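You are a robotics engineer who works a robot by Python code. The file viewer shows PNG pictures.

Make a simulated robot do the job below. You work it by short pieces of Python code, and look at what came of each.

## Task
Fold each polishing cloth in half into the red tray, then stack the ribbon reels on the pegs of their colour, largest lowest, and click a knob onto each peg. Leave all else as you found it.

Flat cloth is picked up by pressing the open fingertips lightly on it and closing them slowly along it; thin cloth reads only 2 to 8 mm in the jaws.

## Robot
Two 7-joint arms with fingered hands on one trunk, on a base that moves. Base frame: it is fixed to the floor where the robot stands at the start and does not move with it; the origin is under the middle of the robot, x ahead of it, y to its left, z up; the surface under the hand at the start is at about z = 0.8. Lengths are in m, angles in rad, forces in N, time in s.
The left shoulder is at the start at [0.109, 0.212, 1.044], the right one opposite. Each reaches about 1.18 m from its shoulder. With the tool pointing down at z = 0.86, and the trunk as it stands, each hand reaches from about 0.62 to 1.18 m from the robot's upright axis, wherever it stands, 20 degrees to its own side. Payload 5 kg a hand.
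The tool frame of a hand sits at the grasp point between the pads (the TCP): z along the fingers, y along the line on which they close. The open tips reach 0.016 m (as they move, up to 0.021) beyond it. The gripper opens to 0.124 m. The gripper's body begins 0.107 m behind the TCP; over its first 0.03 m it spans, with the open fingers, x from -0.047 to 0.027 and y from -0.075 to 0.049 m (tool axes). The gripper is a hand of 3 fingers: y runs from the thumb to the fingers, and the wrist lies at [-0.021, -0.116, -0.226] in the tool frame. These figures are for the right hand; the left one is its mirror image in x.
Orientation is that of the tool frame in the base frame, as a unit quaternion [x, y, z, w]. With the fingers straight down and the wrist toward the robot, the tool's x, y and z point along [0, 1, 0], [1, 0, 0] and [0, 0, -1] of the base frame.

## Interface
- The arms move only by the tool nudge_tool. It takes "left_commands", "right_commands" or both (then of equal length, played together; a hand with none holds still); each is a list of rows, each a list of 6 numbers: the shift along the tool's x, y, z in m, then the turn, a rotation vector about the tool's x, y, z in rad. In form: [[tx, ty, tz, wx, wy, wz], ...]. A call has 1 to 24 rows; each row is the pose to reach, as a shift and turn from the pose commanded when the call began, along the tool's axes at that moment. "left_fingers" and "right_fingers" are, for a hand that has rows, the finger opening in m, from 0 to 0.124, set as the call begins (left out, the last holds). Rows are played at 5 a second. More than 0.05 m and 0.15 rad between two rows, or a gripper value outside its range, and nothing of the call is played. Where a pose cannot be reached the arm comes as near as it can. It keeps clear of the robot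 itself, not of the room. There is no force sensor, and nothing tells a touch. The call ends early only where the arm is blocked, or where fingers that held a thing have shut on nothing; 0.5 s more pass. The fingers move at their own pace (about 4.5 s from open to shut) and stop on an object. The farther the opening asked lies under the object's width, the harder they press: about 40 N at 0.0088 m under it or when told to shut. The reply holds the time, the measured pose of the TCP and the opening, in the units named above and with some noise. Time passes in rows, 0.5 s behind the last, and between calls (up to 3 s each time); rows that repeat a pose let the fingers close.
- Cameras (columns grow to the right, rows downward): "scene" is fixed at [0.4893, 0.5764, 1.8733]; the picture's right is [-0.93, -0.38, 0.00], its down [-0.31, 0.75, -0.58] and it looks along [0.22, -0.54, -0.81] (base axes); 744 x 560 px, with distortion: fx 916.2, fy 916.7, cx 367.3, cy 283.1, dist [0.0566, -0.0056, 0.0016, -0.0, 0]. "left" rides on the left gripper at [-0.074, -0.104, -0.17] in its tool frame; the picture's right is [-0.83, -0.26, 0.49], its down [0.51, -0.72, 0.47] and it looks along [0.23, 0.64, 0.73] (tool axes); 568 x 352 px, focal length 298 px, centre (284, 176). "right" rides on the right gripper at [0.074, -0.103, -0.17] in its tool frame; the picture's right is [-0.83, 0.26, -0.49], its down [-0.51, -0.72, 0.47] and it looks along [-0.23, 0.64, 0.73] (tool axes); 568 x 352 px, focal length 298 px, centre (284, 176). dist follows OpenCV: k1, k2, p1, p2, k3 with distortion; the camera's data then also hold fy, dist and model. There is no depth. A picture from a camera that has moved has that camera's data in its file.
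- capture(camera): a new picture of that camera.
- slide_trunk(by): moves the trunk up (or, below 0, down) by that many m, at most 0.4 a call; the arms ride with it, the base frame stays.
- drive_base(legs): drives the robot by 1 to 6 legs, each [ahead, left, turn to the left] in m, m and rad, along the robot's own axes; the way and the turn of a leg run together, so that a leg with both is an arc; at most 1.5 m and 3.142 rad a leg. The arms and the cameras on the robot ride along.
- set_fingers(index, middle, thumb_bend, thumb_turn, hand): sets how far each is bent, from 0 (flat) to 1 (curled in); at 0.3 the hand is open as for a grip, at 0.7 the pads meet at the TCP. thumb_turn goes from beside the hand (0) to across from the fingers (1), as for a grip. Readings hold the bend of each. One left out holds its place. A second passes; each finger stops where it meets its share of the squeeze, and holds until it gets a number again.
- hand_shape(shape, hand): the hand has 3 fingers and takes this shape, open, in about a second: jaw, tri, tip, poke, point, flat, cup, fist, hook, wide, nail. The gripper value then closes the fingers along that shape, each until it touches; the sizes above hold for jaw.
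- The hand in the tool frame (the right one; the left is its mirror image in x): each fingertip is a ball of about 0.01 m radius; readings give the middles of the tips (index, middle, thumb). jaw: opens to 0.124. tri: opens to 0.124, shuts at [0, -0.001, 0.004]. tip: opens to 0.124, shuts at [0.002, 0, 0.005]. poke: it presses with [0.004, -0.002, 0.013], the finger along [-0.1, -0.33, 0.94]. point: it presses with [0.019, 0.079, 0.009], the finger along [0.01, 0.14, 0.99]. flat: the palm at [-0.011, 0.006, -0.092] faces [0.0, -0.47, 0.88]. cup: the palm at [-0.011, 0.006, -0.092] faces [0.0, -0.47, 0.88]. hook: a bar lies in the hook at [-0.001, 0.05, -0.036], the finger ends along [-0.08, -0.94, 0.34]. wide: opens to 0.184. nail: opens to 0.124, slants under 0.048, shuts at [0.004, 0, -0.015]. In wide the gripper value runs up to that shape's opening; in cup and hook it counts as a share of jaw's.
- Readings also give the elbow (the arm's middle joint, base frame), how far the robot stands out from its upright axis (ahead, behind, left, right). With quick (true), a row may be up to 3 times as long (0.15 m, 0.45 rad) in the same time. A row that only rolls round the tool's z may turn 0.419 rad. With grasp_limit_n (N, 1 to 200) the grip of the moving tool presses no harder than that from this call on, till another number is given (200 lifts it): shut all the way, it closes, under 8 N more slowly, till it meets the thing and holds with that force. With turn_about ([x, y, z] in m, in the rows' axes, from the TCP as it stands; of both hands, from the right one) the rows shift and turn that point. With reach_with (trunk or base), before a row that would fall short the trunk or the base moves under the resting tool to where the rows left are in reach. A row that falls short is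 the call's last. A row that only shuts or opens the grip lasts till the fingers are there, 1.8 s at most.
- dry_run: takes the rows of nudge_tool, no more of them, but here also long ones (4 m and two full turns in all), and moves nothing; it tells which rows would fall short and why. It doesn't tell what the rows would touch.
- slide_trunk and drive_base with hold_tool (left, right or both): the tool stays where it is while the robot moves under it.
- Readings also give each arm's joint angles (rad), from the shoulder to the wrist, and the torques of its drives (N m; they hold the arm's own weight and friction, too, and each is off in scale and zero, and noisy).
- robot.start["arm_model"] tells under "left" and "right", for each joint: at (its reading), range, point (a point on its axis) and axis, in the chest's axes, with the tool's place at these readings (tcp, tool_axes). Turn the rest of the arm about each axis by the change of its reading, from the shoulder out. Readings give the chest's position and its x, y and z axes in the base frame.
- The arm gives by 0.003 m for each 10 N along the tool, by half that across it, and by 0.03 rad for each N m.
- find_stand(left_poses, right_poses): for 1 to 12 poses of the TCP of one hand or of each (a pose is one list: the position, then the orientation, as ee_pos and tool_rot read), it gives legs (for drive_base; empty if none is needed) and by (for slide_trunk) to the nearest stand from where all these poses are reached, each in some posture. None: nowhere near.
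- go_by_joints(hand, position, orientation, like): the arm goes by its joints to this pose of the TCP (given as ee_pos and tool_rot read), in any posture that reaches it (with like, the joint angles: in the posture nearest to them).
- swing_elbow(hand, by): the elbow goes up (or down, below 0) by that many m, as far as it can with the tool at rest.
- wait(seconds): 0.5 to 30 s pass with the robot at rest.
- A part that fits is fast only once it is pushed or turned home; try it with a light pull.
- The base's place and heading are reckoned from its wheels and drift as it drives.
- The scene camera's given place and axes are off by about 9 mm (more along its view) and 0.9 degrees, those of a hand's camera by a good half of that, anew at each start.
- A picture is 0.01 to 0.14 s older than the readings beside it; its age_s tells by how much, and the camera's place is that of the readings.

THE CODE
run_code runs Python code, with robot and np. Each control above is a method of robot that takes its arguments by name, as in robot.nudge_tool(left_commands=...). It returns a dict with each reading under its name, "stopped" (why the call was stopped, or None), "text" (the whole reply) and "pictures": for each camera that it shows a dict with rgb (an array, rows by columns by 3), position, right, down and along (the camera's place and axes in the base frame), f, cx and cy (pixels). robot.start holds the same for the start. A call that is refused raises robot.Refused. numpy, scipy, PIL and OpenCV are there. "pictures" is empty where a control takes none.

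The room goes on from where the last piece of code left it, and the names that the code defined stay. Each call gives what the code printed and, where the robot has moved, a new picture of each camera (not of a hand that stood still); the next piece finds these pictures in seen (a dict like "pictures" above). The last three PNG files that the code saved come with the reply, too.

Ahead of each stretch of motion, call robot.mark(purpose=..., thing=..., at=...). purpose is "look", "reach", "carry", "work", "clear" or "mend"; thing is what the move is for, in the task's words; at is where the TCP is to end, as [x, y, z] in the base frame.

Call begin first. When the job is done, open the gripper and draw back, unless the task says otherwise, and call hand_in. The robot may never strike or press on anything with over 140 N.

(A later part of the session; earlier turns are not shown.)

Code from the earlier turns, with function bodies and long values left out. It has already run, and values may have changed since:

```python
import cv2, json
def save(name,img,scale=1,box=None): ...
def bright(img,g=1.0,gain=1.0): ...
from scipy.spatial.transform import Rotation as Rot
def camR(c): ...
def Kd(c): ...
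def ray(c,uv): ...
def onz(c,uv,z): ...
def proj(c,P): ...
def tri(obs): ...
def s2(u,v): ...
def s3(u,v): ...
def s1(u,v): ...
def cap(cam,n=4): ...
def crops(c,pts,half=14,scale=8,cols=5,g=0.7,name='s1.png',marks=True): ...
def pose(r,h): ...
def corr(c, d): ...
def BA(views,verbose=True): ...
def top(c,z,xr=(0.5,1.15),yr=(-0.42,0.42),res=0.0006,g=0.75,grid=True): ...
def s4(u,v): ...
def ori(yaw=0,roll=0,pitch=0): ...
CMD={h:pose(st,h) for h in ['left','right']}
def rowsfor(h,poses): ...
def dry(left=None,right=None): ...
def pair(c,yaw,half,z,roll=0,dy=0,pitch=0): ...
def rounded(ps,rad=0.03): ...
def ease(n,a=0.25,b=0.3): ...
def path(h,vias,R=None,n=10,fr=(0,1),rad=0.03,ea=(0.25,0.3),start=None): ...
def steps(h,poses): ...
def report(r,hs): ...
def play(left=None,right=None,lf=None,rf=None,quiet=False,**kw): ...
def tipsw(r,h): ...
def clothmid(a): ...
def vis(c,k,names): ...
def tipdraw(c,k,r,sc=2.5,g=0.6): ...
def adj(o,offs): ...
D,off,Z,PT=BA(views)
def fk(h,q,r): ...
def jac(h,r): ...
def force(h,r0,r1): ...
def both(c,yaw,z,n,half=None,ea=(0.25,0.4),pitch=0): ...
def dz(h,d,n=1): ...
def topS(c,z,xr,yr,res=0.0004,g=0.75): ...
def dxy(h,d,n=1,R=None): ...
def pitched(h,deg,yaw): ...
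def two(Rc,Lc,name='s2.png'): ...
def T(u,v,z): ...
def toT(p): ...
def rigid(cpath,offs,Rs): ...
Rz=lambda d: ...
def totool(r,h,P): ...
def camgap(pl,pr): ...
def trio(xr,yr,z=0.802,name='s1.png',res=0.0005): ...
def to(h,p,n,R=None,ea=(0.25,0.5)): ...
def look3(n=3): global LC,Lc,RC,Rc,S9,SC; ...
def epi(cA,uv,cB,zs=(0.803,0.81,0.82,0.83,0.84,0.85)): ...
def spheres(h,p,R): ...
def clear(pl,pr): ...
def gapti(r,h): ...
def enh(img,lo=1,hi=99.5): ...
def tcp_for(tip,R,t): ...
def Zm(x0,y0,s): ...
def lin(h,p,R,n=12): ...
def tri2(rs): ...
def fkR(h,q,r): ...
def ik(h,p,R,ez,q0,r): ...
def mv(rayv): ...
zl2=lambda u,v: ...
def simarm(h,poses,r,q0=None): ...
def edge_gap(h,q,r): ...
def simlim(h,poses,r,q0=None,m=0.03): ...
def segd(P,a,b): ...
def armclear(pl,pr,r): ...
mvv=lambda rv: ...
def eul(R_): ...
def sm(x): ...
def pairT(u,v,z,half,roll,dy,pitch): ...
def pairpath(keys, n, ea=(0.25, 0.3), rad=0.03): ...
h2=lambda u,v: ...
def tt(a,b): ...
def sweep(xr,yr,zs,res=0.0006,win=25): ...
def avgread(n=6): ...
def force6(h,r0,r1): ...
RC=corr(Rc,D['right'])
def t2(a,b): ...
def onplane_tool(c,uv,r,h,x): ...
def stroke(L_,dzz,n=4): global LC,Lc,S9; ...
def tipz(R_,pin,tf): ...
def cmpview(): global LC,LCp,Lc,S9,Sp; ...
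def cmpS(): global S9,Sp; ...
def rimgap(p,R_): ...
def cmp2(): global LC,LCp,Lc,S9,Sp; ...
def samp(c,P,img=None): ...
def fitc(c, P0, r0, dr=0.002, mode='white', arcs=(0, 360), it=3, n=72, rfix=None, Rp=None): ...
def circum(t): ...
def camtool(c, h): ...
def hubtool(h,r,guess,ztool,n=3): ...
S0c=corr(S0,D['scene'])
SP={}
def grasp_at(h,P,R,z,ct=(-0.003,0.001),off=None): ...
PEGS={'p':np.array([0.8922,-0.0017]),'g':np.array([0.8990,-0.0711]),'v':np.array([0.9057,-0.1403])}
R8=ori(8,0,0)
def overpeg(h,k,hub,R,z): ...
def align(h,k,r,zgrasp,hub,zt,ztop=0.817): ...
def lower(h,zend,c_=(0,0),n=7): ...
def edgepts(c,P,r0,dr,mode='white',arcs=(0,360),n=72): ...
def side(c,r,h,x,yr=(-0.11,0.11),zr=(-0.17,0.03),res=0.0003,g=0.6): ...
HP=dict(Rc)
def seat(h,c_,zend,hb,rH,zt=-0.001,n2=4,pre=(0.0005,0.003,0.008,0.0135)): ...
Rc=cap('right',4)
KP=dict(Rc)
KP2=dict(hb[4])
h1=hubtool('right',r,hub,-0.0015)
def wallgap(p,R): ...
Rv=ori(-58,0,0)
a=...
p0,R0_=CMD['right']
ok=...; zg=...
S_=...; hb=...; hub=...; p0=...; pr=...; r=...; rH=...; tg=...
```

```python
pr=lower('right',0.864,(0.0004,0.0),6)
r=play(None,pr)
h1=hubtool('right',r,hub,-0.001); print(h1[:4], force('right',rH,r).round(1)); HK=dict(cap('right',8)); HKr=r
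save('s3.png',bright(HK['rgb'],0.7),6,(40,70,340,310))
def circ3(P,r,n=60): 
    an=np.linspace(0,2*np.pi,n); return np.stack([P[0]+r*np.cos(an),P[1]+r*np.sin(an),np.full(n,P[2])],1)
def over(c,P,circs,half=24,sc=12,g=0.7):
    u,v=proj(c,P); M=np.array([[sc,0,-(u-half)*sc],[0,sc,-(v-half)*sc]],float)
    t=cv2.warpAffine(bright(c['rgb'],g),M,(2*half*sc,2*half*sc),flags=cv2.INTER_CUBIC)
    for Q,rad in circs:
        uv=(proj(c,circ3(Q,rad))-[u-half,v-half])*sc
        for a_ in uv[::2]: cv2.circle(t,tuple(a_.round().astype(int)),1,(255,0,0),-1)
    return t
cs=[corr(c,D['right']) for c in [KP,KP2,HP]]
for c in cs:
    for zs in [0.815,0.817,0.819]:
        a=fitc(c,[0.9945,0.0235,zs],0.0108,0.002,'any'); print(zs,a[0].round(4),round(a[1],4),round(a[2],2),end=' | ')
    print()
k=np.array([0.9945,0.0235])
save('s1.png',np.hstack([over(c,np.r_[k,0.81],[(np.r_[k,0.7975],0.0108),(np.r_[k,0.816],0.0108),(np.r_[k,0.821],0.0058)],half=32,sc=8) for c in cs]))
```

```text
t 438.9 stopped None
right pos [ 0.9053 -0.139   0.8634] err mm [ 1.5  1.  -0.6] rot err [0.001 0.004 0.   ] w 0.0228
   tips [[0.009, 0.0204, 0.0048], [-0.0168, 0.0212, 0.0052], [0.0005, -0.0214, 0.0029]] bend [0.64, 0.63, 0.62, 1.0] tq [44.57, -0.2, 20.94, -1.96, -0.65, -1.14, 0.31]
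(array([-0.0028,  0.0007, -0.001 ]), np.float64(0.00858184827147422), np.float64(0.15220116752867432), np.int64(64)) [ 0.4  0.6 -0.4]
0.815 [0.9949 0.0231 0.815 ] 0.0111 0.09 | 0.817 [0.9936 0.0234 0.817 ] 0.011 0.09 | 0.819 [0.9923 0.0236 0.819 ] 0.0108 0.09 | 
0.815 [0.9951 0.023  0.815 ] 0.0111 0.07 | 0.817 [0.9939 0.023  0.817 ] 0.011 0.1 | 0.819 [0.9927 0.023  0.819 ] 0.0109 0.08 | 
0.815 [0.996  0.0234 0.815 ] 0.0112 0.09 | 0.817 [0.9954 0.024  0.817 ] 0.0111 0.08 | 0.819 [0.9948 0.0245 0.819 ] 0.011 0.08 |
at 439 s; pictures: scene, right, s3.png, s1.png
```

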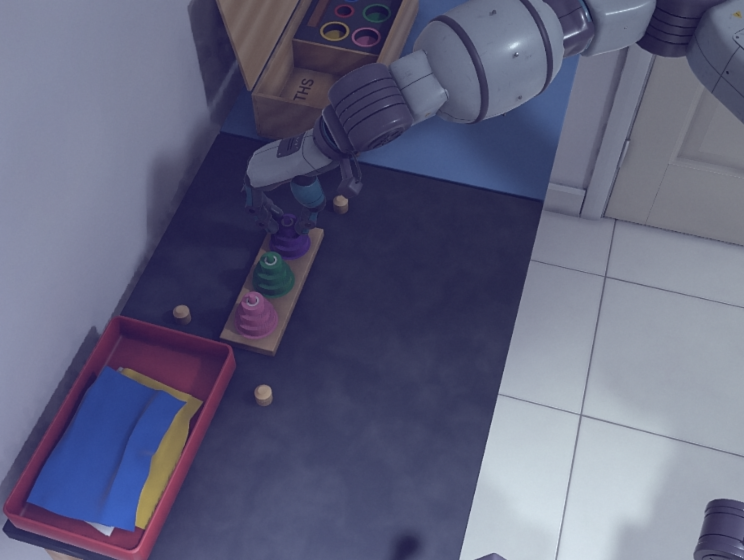

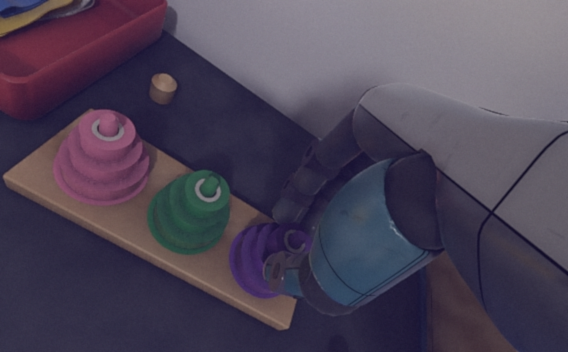

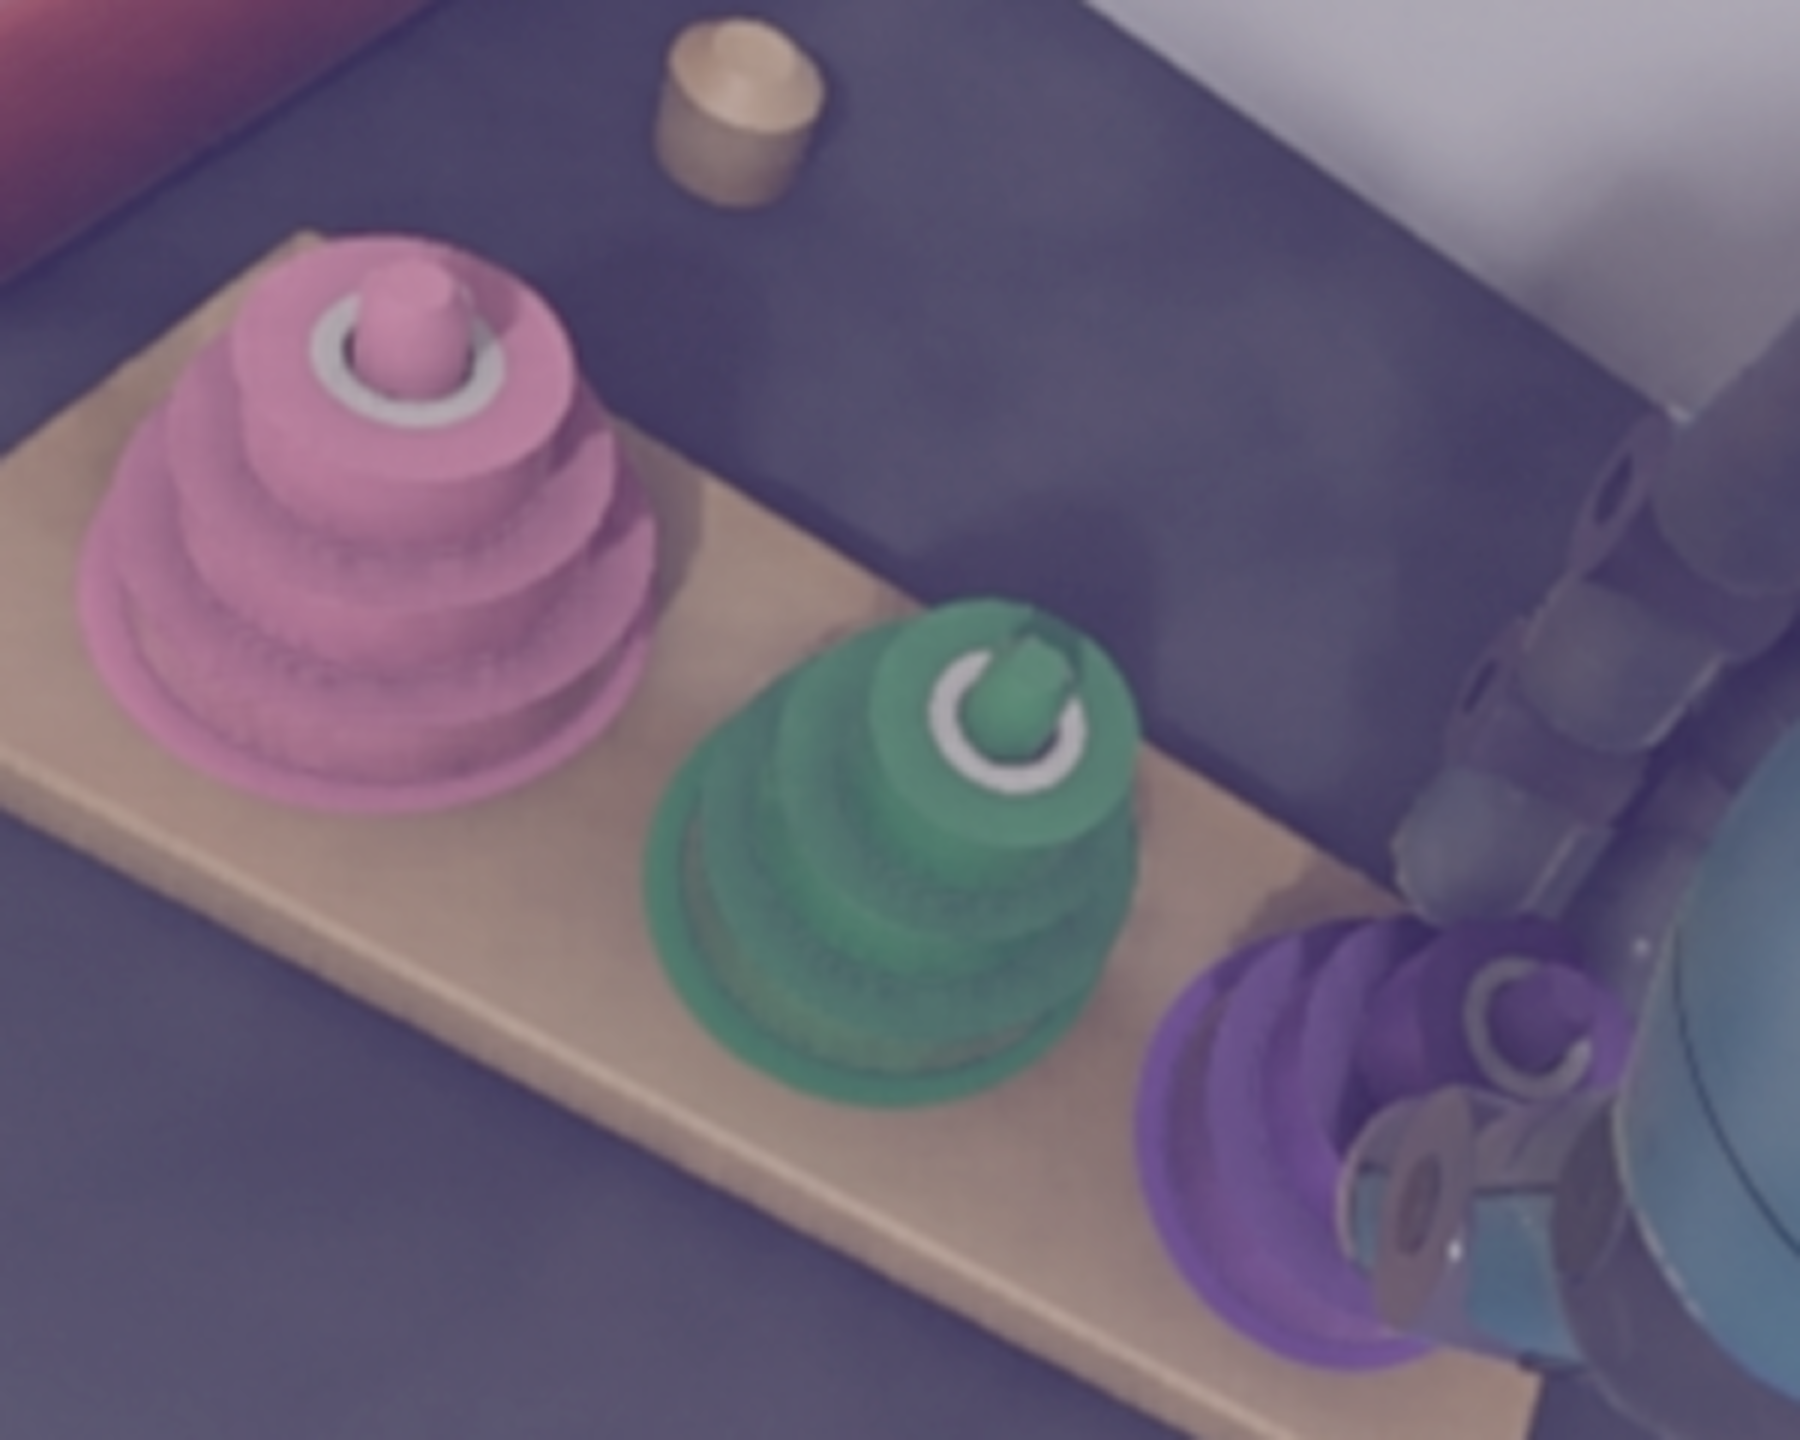

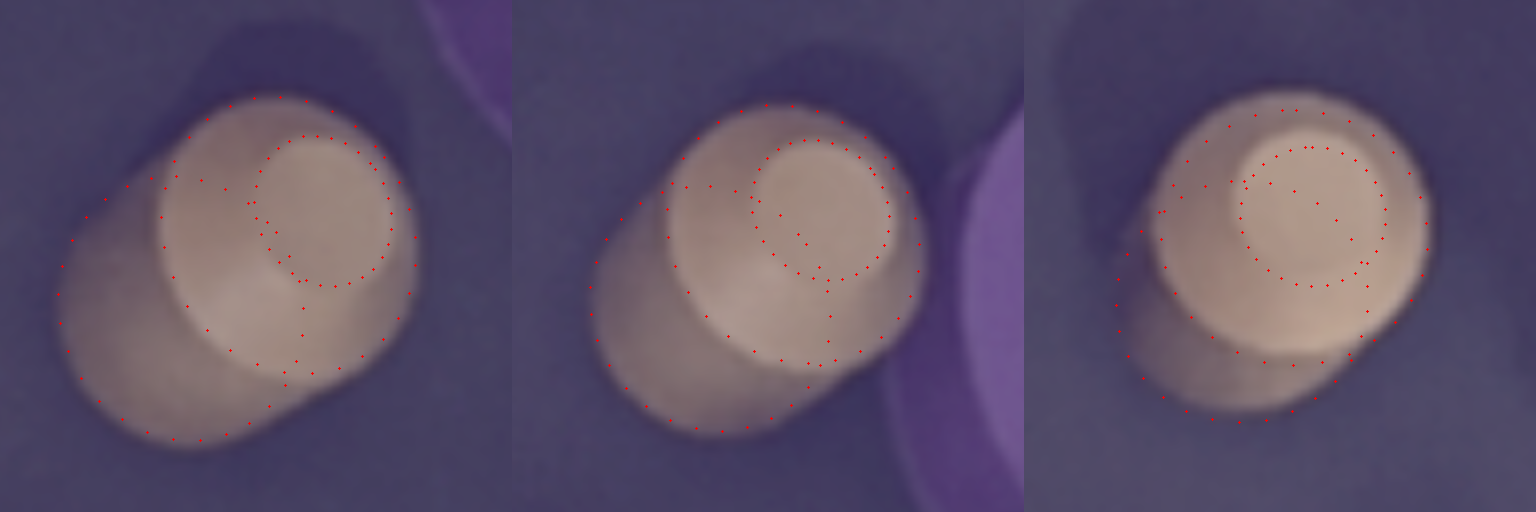

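```python
S_=corr(cap('scene',10),D['scene']); KN={}
def knobfit(c,P,zs,Rp=None,arcs=(0,360),dr=0.002):
    return fitc(c,np.r_[P[:2],zs] if Rp is None else P,0.011,dr,'any',arcs=arcs,Rp=Rp)
for nm in ['k1','k2','k3']:
    a=knobfit(S_,PT[nm],0.8185); KN[nm]=a[0]; print(nm,a)
save('s1.png',np.hstack([over(S_,KN[n]-[0,0,0.006],[(np.r_[KN[n][:2],0.8005],0.011),(KN[n],0.011),(np.r_[KN[n][:2],0.8235],0.006)],half=16,sc=14) for n in KN]))
# top reel and peg heights, in the right arm's told frame
C=corr(HK,D['right'])
for k in ['p','g']:
    P0=PEGS[k]+[0.0015,-0.0005]
    for z in [0.862,0.864,0.866]:
        a=fitc(C,np.r_[P0,z],0.0085,0.002,arcs=(90,290)); print(k,z,a[0].round(4),round(a[1],4),round(a[2],2))
save('s2.png',np.hstack([over(C,np.r_[PEGS[k],0.866],[(np.r_[PEGS[k]+[0.0015,-0.0003],0.864],0.0085),(np.r_[PEGS[k]+[0.0015,-0.0003],0.8735],0.003),(np.r_[PEGS[k]+[0.0015,-0.0003],0.869],0.005)],half=24,sc=14) for k in 'pg']))
```

```text
k1 (array([ 0.8692, -0.2414,  0.8185]), np.float64(0.010606809955632962), np.float64(0.3766677281697266), np.int64(71))
k2 (array([0.9941, 0.0244, 0.8185]), np.float64(0.01101424296245651), np.float64(0.10926345058212897), np.int64(71))
k3 (array([0.8348, 0.0952, 0.8185]), np.float64(0.011050391536603843), np.float64(0.10754342492739088), np.int64(68))
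p 0.862 [ 0.893  -0.0022  0.862 ] 0.0086 0.0
p 0.864 [ 0.8918 -0.0031  0.864 ] 0.0085 0.01
p 0.866 [ 0.8907 -0.004   0.866 ] 0.0084 0.01
g 0.862 [ 0.8999 -0.0727  0.862 ] 0.0086 0.0
g 0.864 [ 0.8987 -0.0728  0.864 ] 0.0085 0.01
g 0.866 [ 0.8974 -0.0729  0.866 ] 0.0084 0.02
at 439 s; pictures: s1.png, s2.png
```

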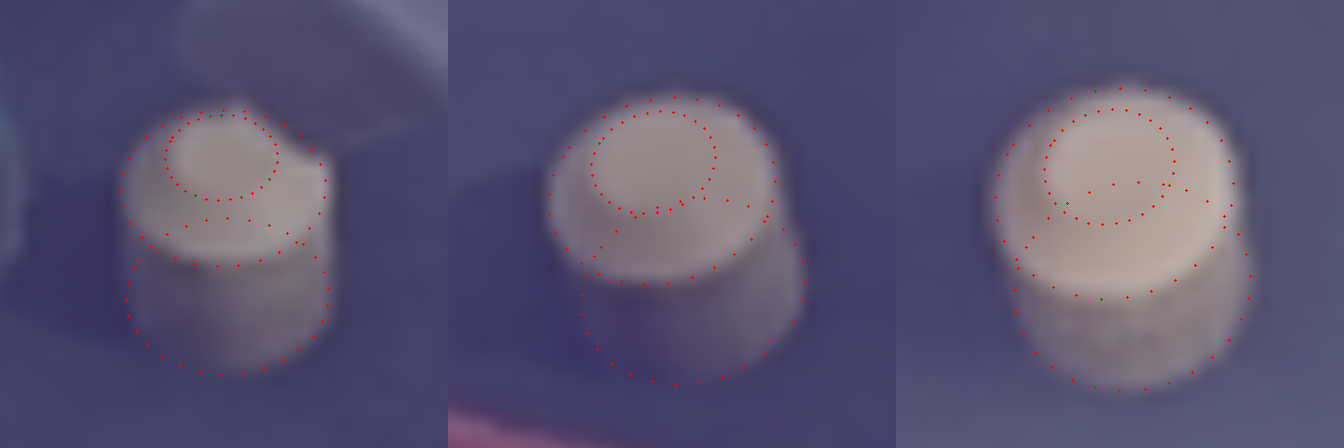

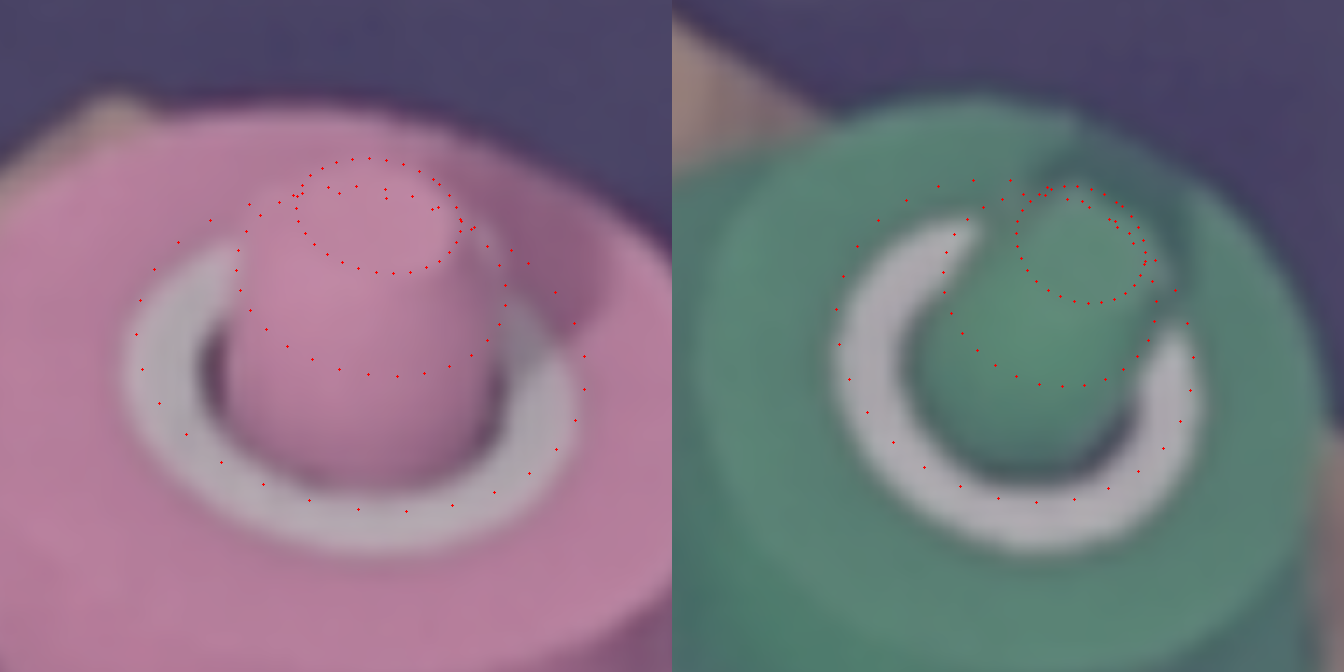

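```python
a=knobfit(S0c,PT['k1'],0.8185); print(a); KN['k1']=a[0]
def knobtool(h,r,guess,zt,n=4,arcs=(0,360),top=False):
    c=cap(h,n); C=corr(c,D[h]); p,R=pose(r,h)
    a=fitc(C,p+R@np.array([guess[0],guess[1],zt]),0.011,0.002,'any',arcs=arcs,Rp=R,rfix=0.011)
    return R.T@(a[0]-p),a[1],a[2],a[3],c
def knobdraw(c,p,R,kt,half=30,sc=12):
    P=p+R@kt; return over(c,P,[(P-[0,0,0.018],0.011),(P,0.011),(P+[0,0,0.005],0.006)],half=half,sc=sc,g=0.6)
tg=grasp_at('right',KN['k1'],R8,0.816,ct=(-0.003,0.001),off=np.array([-0.0018,-0.003,0])); p0=CMD['right'][0]
pr=[CMD['right']]+path('right',[[p0[0],p0[1],0.903],[tg[0]+0.003,tg[1]+0.008,0.897],tg+[0,0,0.035],tg],R8,n=14,rad=0.025,ea=(0.3,0.4))
print(steps('right',pr)); d=dry(None,pr); print(d); print(np.array([q[0] for q in pr]).round(3))
if d.startswith('every row'):
    robot.mark(purpose='reach',thing='knob',at=list(map(float,tg)))
    r=play(None,pr,rf=0.034)
    kb=knobtool('right',r,(-0.003,0.001),0.0); print(kb[:4]); p,R=pose(r,'right')
    save('s2.png',knobdraw(corr(kb[4],D['right']),p,R,kb[0]))
```

```text
(array([ 0.869 , -0.242 ,  0.8185]), np.float64(0.01099315223265496), np.float64(0.19658197613065756), np.int64(70))
(np.float64(0.021841814546363254), 2.7620517938664185e-16)
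every row is in reach
right fingertips at the last pose, as now bent (base frame): [[0.886, -0.229, 0.811], [0.891, -0.254, 0.811], [0.846, -0.244, 0.813]]
[[ 0.904 -0.14   0.864]
 [ 0.904 -0.14   0.868]
 [ 0.904 -0.14   0.876]
 [ 0.903 -0.142  0.89 ]
 [ 0.898 -0.155  0.901]
 [ 0.891 -0.175  0.901]
 [ 0.883 -0.195  0.899]
 [ 0.876 -0.216  0.898]
 [ 0.869 -0.233  0.887]
 [ 0.867 -0.239  0.867]
 [ 0.866 -0.241  0.85 ]
 [ 0.866 -0.242  0.836]
 [ 0.866 -0.242  0.826]
 [ 0.866 -0.242  0.819]
 [ 0.866 -0.242  0.816]]
t 443.1 stopped None
right pos [ 0.8678 -0.2414  0.8149] err mm [ 2.   0.8 -1.1] rot err [0.003 0.    0.002] w 0.0333
   tips [[0.0093, 0.0258, 0.0058], [-0.0164, 0.0263, 0.0053], [0.0006, -0.0286, 0.0028]] bend [0.59, 0.59, 0.59, 1.0] tq [39.95, -1.01, 21.25, -0.41, -0.66, -1.24, 0.36]
(array([-0.0025,  0.0013,  0.    ]), 0.011, np.float64(0.29193447784836224), np.int64(69))
at 443 s; pictures: scene, right, s2.png
```

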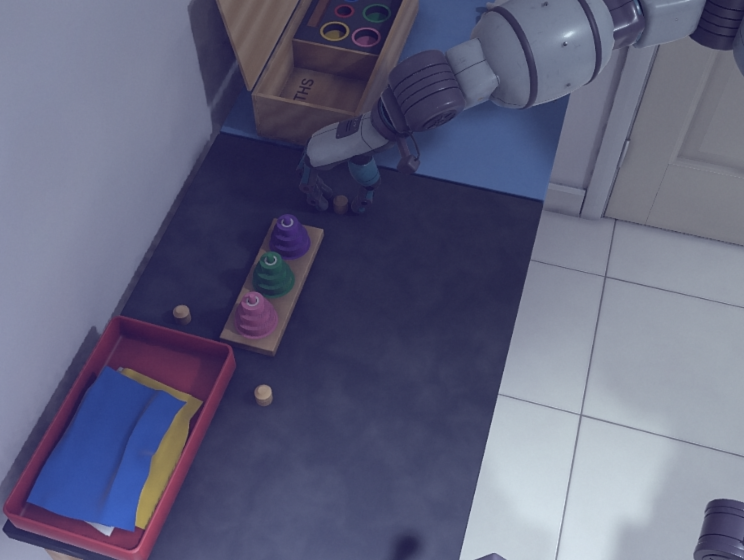

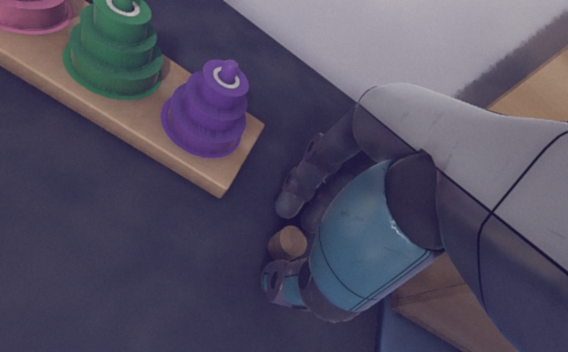

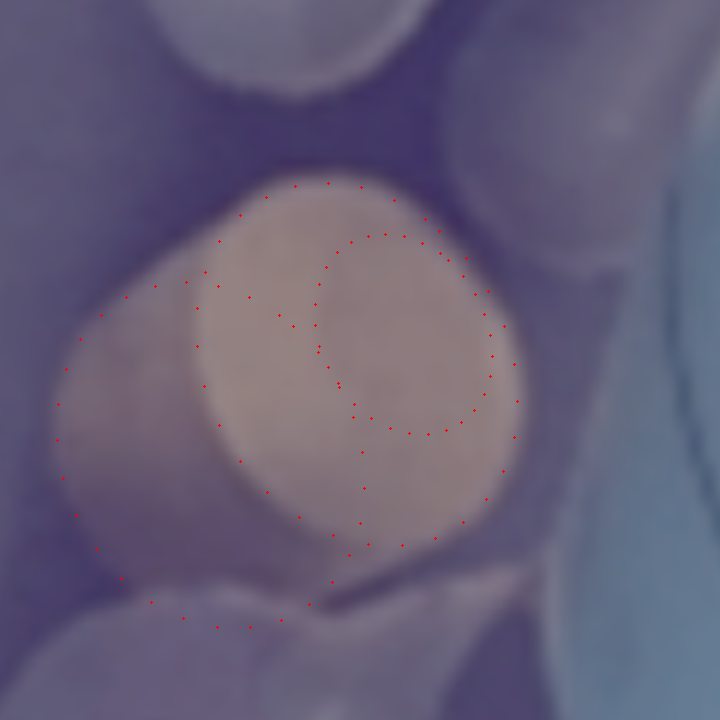

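```python
K0=kb; r=play(None,[CMD['right']],rf=0.010,grasp_limit_n=30); zg=r['right_ee_pos'][2]
print(circum(r['right_fingertips']))
kb=knobtool('right',r,(-0.003,0.001),0.0,6); print(kb[:4]); p,R=pose(r,'right')
S_=corr(cap('scene',8),D['scene']); a=knobfit(S_,KN['k1'],0.8185); print(a)
save('s2.png',np.hstack([knobdraw(corr(kb[4],D['right']),p,R,kb[0]),over(S_,a[0],[(a[0]-[0,0,0.018],0.011),(a[0],0.011),(a[0]+[0,0,0.005],0.006)],half=20,sc=18,g=0.55)]))
```

```text
t 444.4 stopped None
right pos [ 0.8679 -0.2414  0.8152] err mm [ 2.1  0.8 -0.8] rot err [0.003 0.    0.002] w 0.0149
   tips [[0.0083, 0.0138, 0.0045], [-0.016, 0.0151, 0.0041], [-0.0001, -0.0151, 0.0023]] bend [0.68, 0.67, 0.65, 1.0] tq [39.74, -1.26, 21.21, -0.47, -0.58, -1.15, 0.32]
(array([-0.0045,  0.0019]), np.float64(0.01752409485388483))
(array([-0.0047,  0.0027, -0.    ]), 0.011, np.float64(0.582053557371268), np.int64(51))
(array([ 0.8703, -0.2443,  0.8185]), np.float64(0.010273193584101387), np.float64(0.44063829376099306), np.int64(58))
at 444 s; pictures: scene, right, s2.png
```

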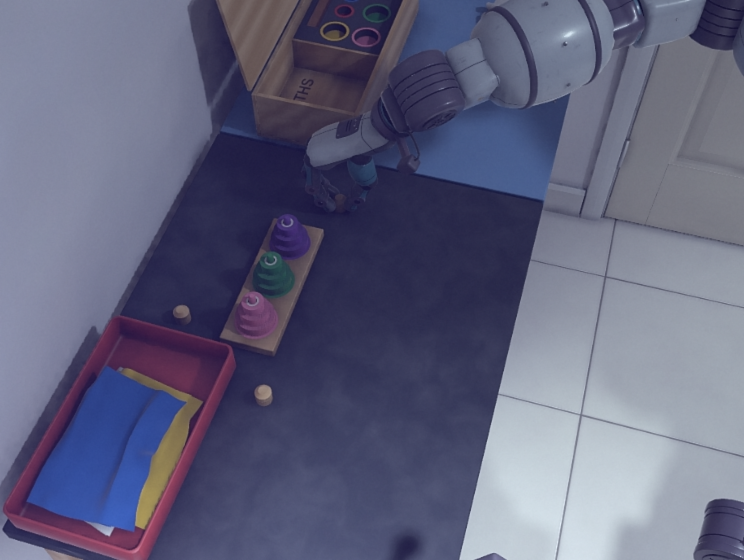

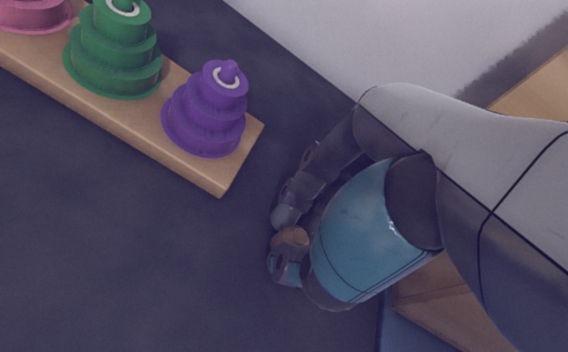

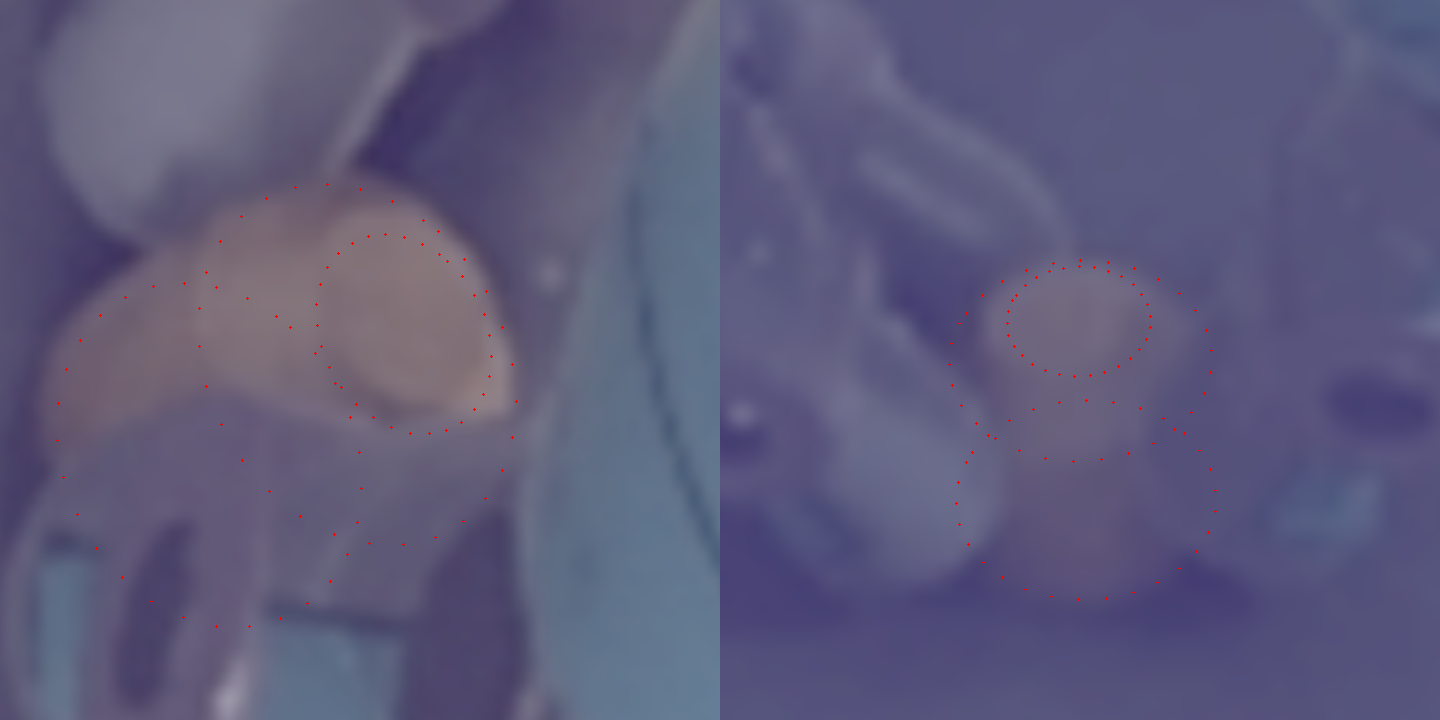

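```python
KG=dict(kb[4]); KGr=r
hub=np.array([-0.0042,0.0026]); tg=overpeg('right','v',hub,R8,0.8955); p0=CMD['right'][0]
pr=path('right',[[p0[0],p0[1],0.907],[tg[0]-0.006,tg[1]-0.018,0.905],tg],R8,n=11,rad=0.035,ea=(0.3,0.45))
print(steps('right',pr)); print(np.array([q[0] for q in pr]).round(3))
robot.mark(purpose='carry',thing='knob',at=[float(tg[0]),float(tg[1]),0.885])
r=play(None,pr); rH=r; print(circum(r['right_fingertips']))
c=cap('right',12); C=corr(c,D['right']); S_=corr(cap('scene',12),D['scene']); p,R=pose(r,'right')
def stretch(t): 
    t=t.astype(float); lo,hi=np.percentile(t.reshape(-1,3),1,axis=0),np.percentile(t.reshape(-1,3),99.5,axis=0); return np.clip((t-lo)/(hi-lo)*255,0,255).astype(np.uint8)
def over2(c,P,circs,half=24,sc=12):
    u,v=proj(c,P); M=np.array([[sc,0,-(u-half)*sc],[0,sc,-(v-half)*sc]],float)
    t=stretch(cv2.warpAffine(c['rgb'],M,(2*half*sc,2*half*sc),flags=cv2.INTER_CUBIC))
    for Q,rad in circs:
        uv=(proj(c,circ3(Q,rad))-[u-half,v-half])*sc
        for a_ in uv[::2]: cv2.circle(t,tuple(a_.round().astype(int)),1,(255,0,0),-1)
    return t
def kc(P): return [(P-[0,0,0.018],0.011),(P,0.011),(P+[0,0,0.005],0.006)]
Pk=p+R@np.array([-0.0042,0.0026,-0.0005]); Ps=np.r_[PEGS['v'],0.8185+p[2]-zg]
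save('s2.png',np.hstack([over2(C,Pk,kc(Pk),30,12),over2(S_,Ps,kc(Ps),20,18)]))
```

```text
(np.float64(0.02636383070332112), 2.7620517938664185e-16)
[[ 0.866 -0.242  0.821]
 [ 0.866 -0.242  0.834]
 [ 0.866 -0.242  0.855]
 [ 0.866 -0.242  0.881]
 [ 0.871 -0.228  0.903]
 [ 0.88  -0.203  0.906]
 [ 0.888 -0.18   0.905]
 [ 0.894 -0.162  0.904]
 [ 0.899 -0.149  0.901]
 [ 0.901 -0.142  0.897]
 [ 0.902 -0.139  0.896]]
t 447.1 stopped None
right pos [ 0.9039 -0.138   0.8955] err mm [1.6 0.6 0. ] rot err [0.003 0.    0.002] w 0.0149
   tips [[0.0083, 0.0138, 0.0045], [-0.016, 0.0151, 0.0041], [0.0003, -0.0159, 0.0029]] bend [0.68, 0.67, 0.65, 1.0] tq [43.95, -2.17, 20.79, -2.35, -0.61, -1.13, 0.36]
(array([-0.0046,  0.0013]), np.float64(0.01790416912801145))
at 447 s; pictures: scene, right, s2.png
```

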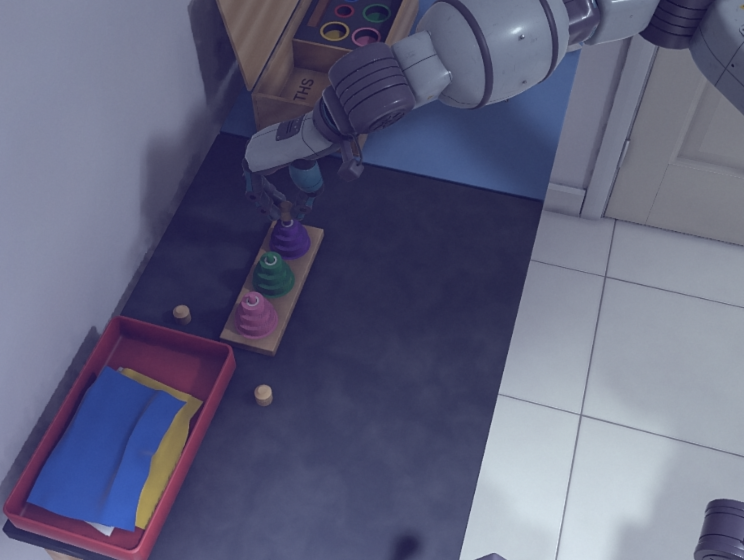

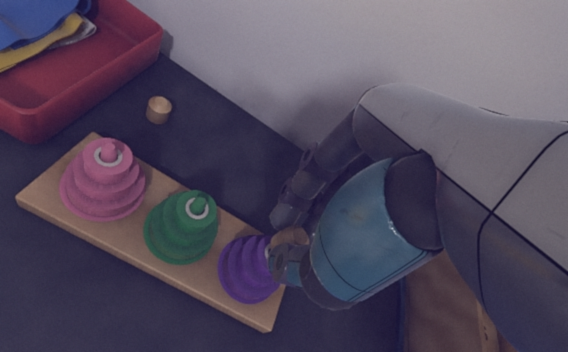

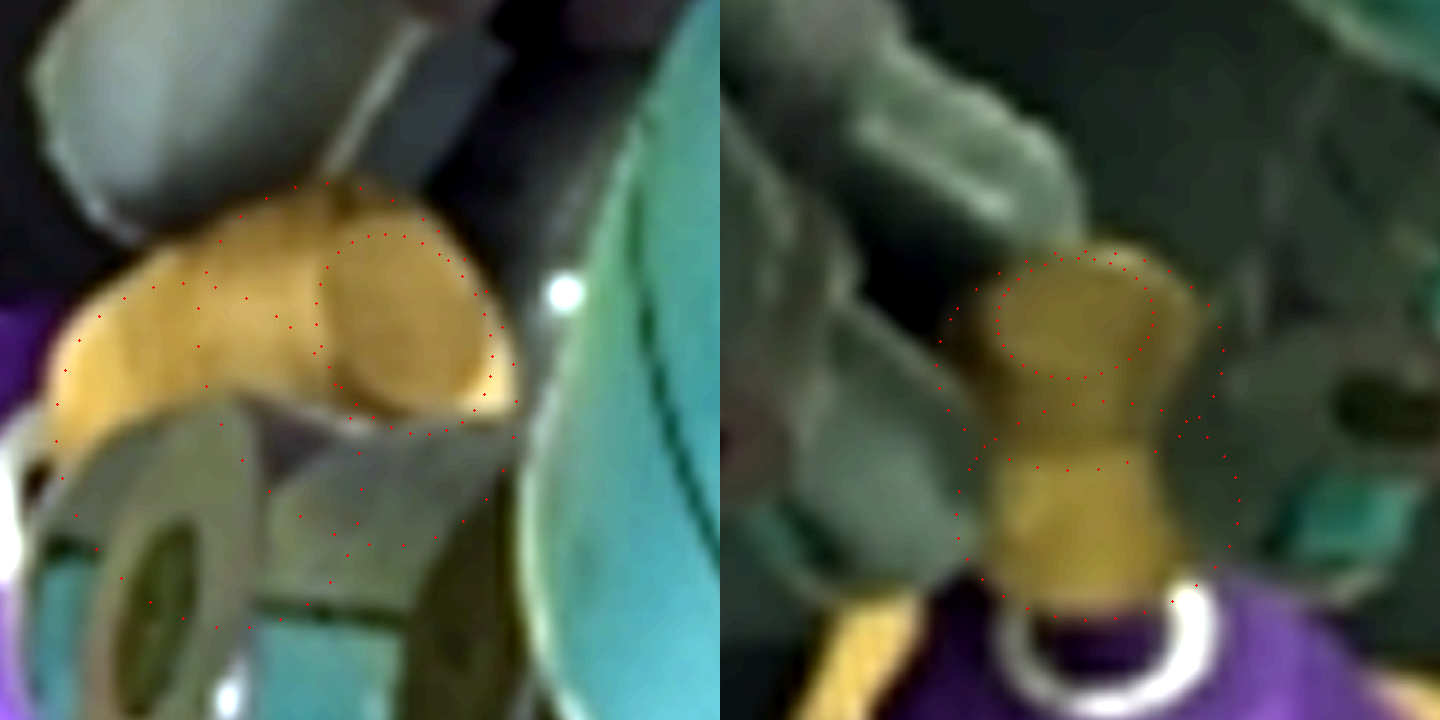

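```python
def kview(r,hubk,k,zgr,name='s2.png',n=6):
    C=corr(cap('right',n),D['right']); S_=corr(cap('scene',n),D['scene']); p,R=pose(r,'right')
    Pk=p+R@np.array([hubk[0],hubk[1],-0.0005]); Ps=np.r_[PEGS[k],0.8185+p[2]-zgr]
    im=np.hstack([over2(C,Pk,kc(Pk),30,12),over2(S_,Ps,kc(Ps),20,18)]); save(name,im); return C,S_
LOG=[]
def logp(r,ref):
    p,R=pose(r,'right'); F=force('right',ref,r); LOG.append((CMD['right'][0][2],p[2],F))
    print('cmd z %.4f  z %.4f  F'%(CMD['right'][0][2],p[2]),F.round(1),'xy err',((p-CMD['right'][0])[:2]*1000).round(1),'tips',r['right_fingertips'],r['stopped']); return F
p0,R0_=CMD['right']; c_=np.array([-0.0007,0,0])
robot.mark(purpose='work',thing='knob',at=[float(p0[0]),float(p0[1]),0.879])
r=play(None,[(p0+c_+[0,0,-d],R0_) for d in [0.0015,0.0045,0.0075,0.0105]],quiet=True); F=logp(r,rH)
_=kview(r,hub,'v',zg)
```

```text
cmd z 0.8850  z 0.8892  F [0.9 1.6 6.9] xy err [1.1 1.9] tips [[0.0083, 0.0138, 0.0045], [-0.016, 0.0151, 0.0041], [-0.0003, -0.0164, 0.0028]] None
at 448 s; pictures: scene, right, s2.png
```

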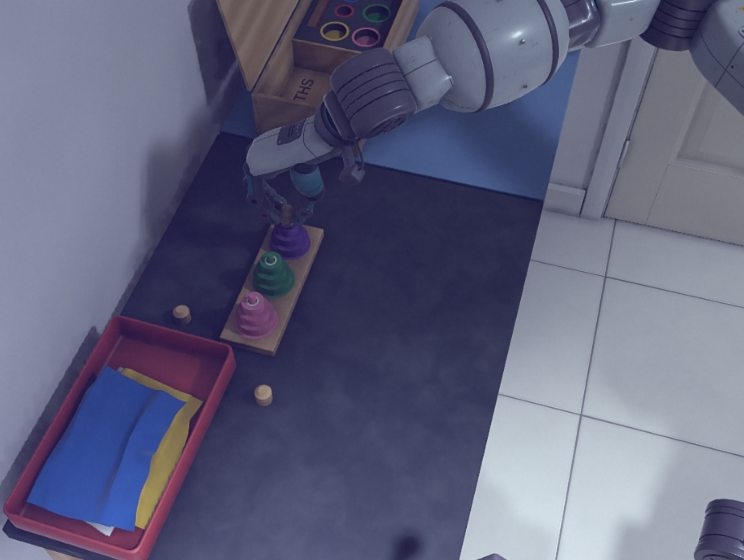

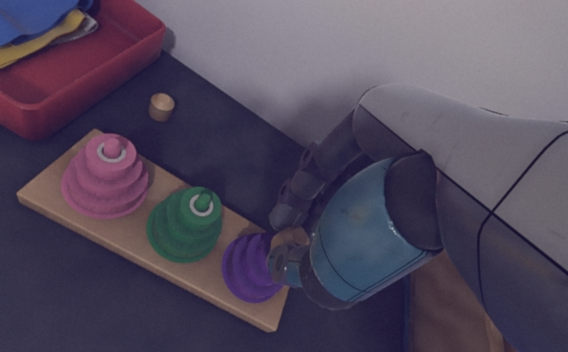

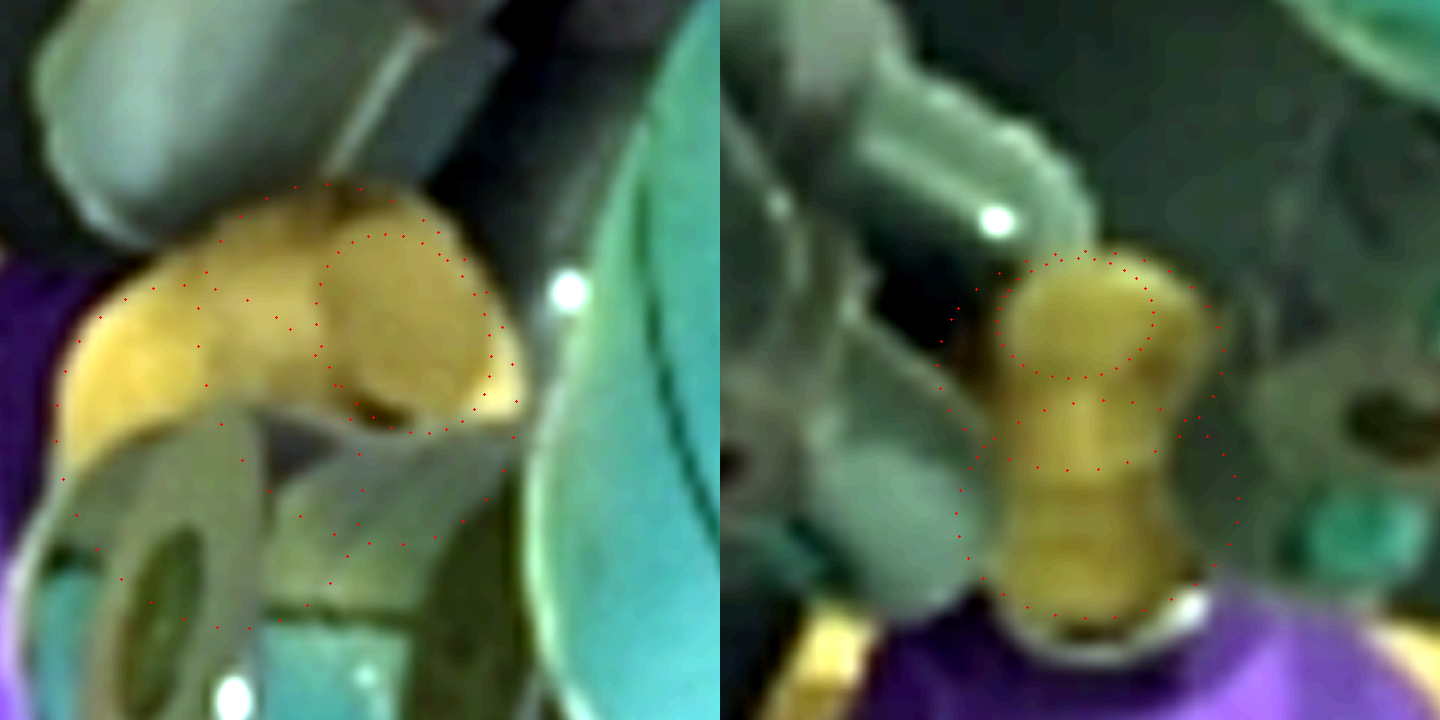

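```python
r0=r
r=play(None,dz('right',-0.004,2),quiet=True); F=logp(r,rH); print(np.array(r['right_joint torques'])-np.array(r0['right_joint torques']), Rot.from_matrix(pose(r,'right')[1]@CMD['right'][1].T).as_rotvec().round(3))
_=kview(r,hub,'v',zg)
```

```text
cmd z 0.8810  z 0.8885  F [ 0.4  1.9 12.5] xy err [0.9 2.4] tips [[0.0083, 0.0138, 0.0045], [-0.0156, 0.0141, 0.0034], [-0.0004, -0.0167, 0.0032]] None
[-4.4   0.28 -3.22  0.02  0.26  0.49 -0.03] [ 0.003 -0.008  0.003]
at 449 s; pictures: scene, s2.png
```

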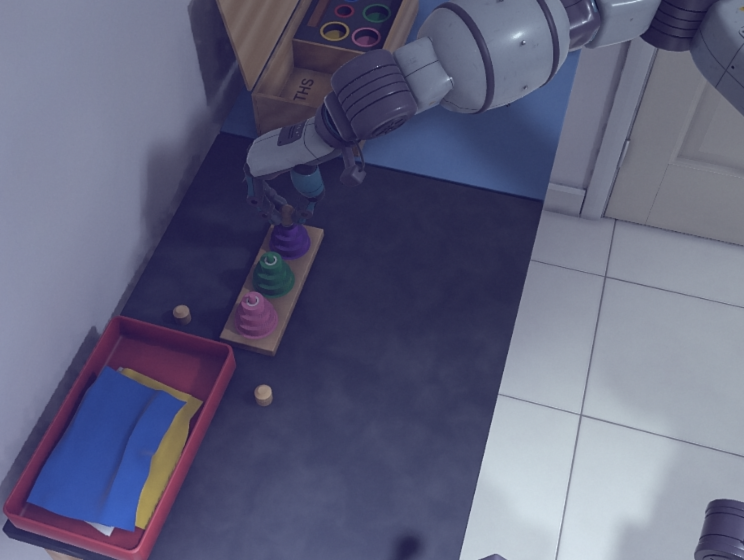

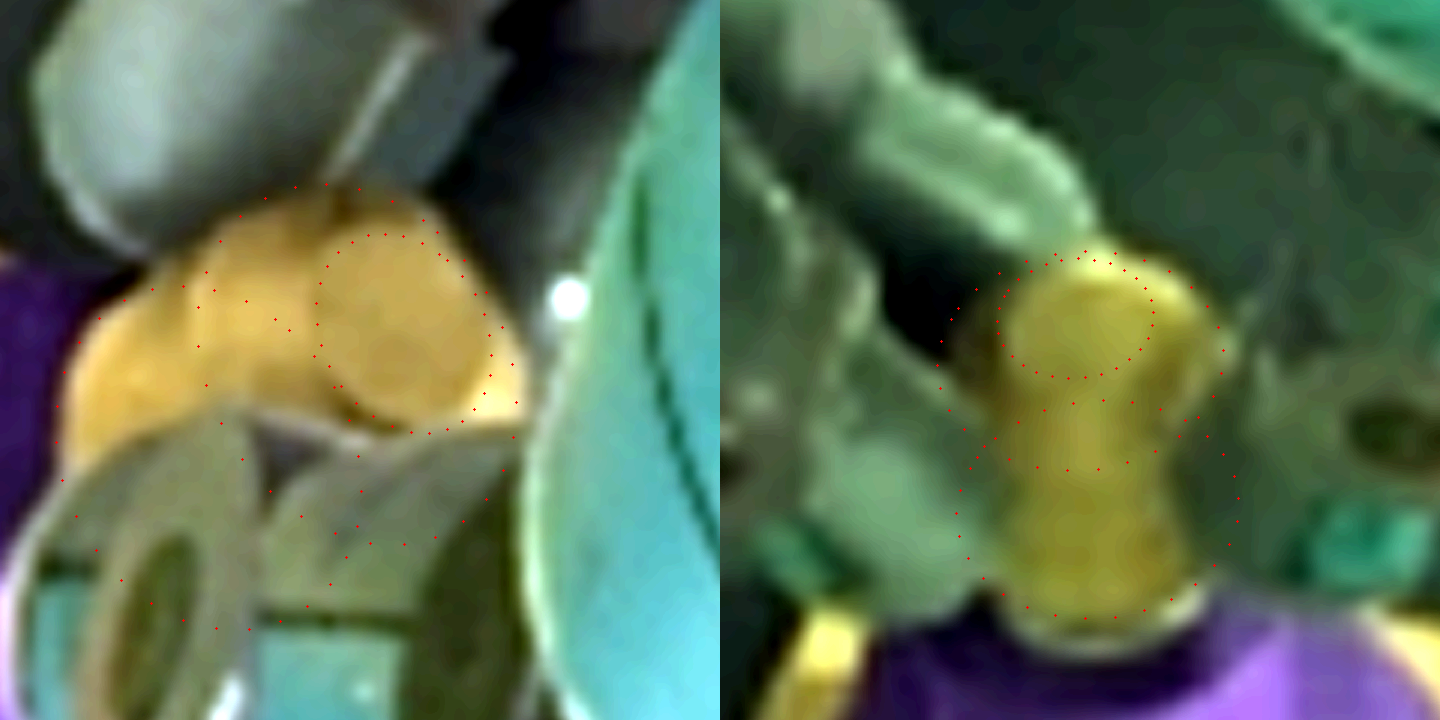

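```python
r0=r
r=play(None,dz('right',-0.008,3),quiet=True); F=logp(r,rH); print(np.array(r['right_joint torques'])-np.array(r0['right_joint torques']), Rot.from_matrix(pose(r,'right')[1]@CMD['right'][1].T).as_rotvec().round(3))
_=kview(r,hub,'v',zg)
```

```text
cmd z 0.8730  z 0.8801  F [ 2.5 -0.7 11.6] xy err [2.5 0.7] tips [[0.0083, 0.0138, 0.0045], [-0.0153, 0.0157, 0.004], [-0.0006, -0.016, 0.0033]] None
[ 0.38 -2.22  0.82  1.98  0.6  -0.41  0.01] [ 0.003 -0.008  0.002]
at 450 s; pictures: scene, right, s2.png
```

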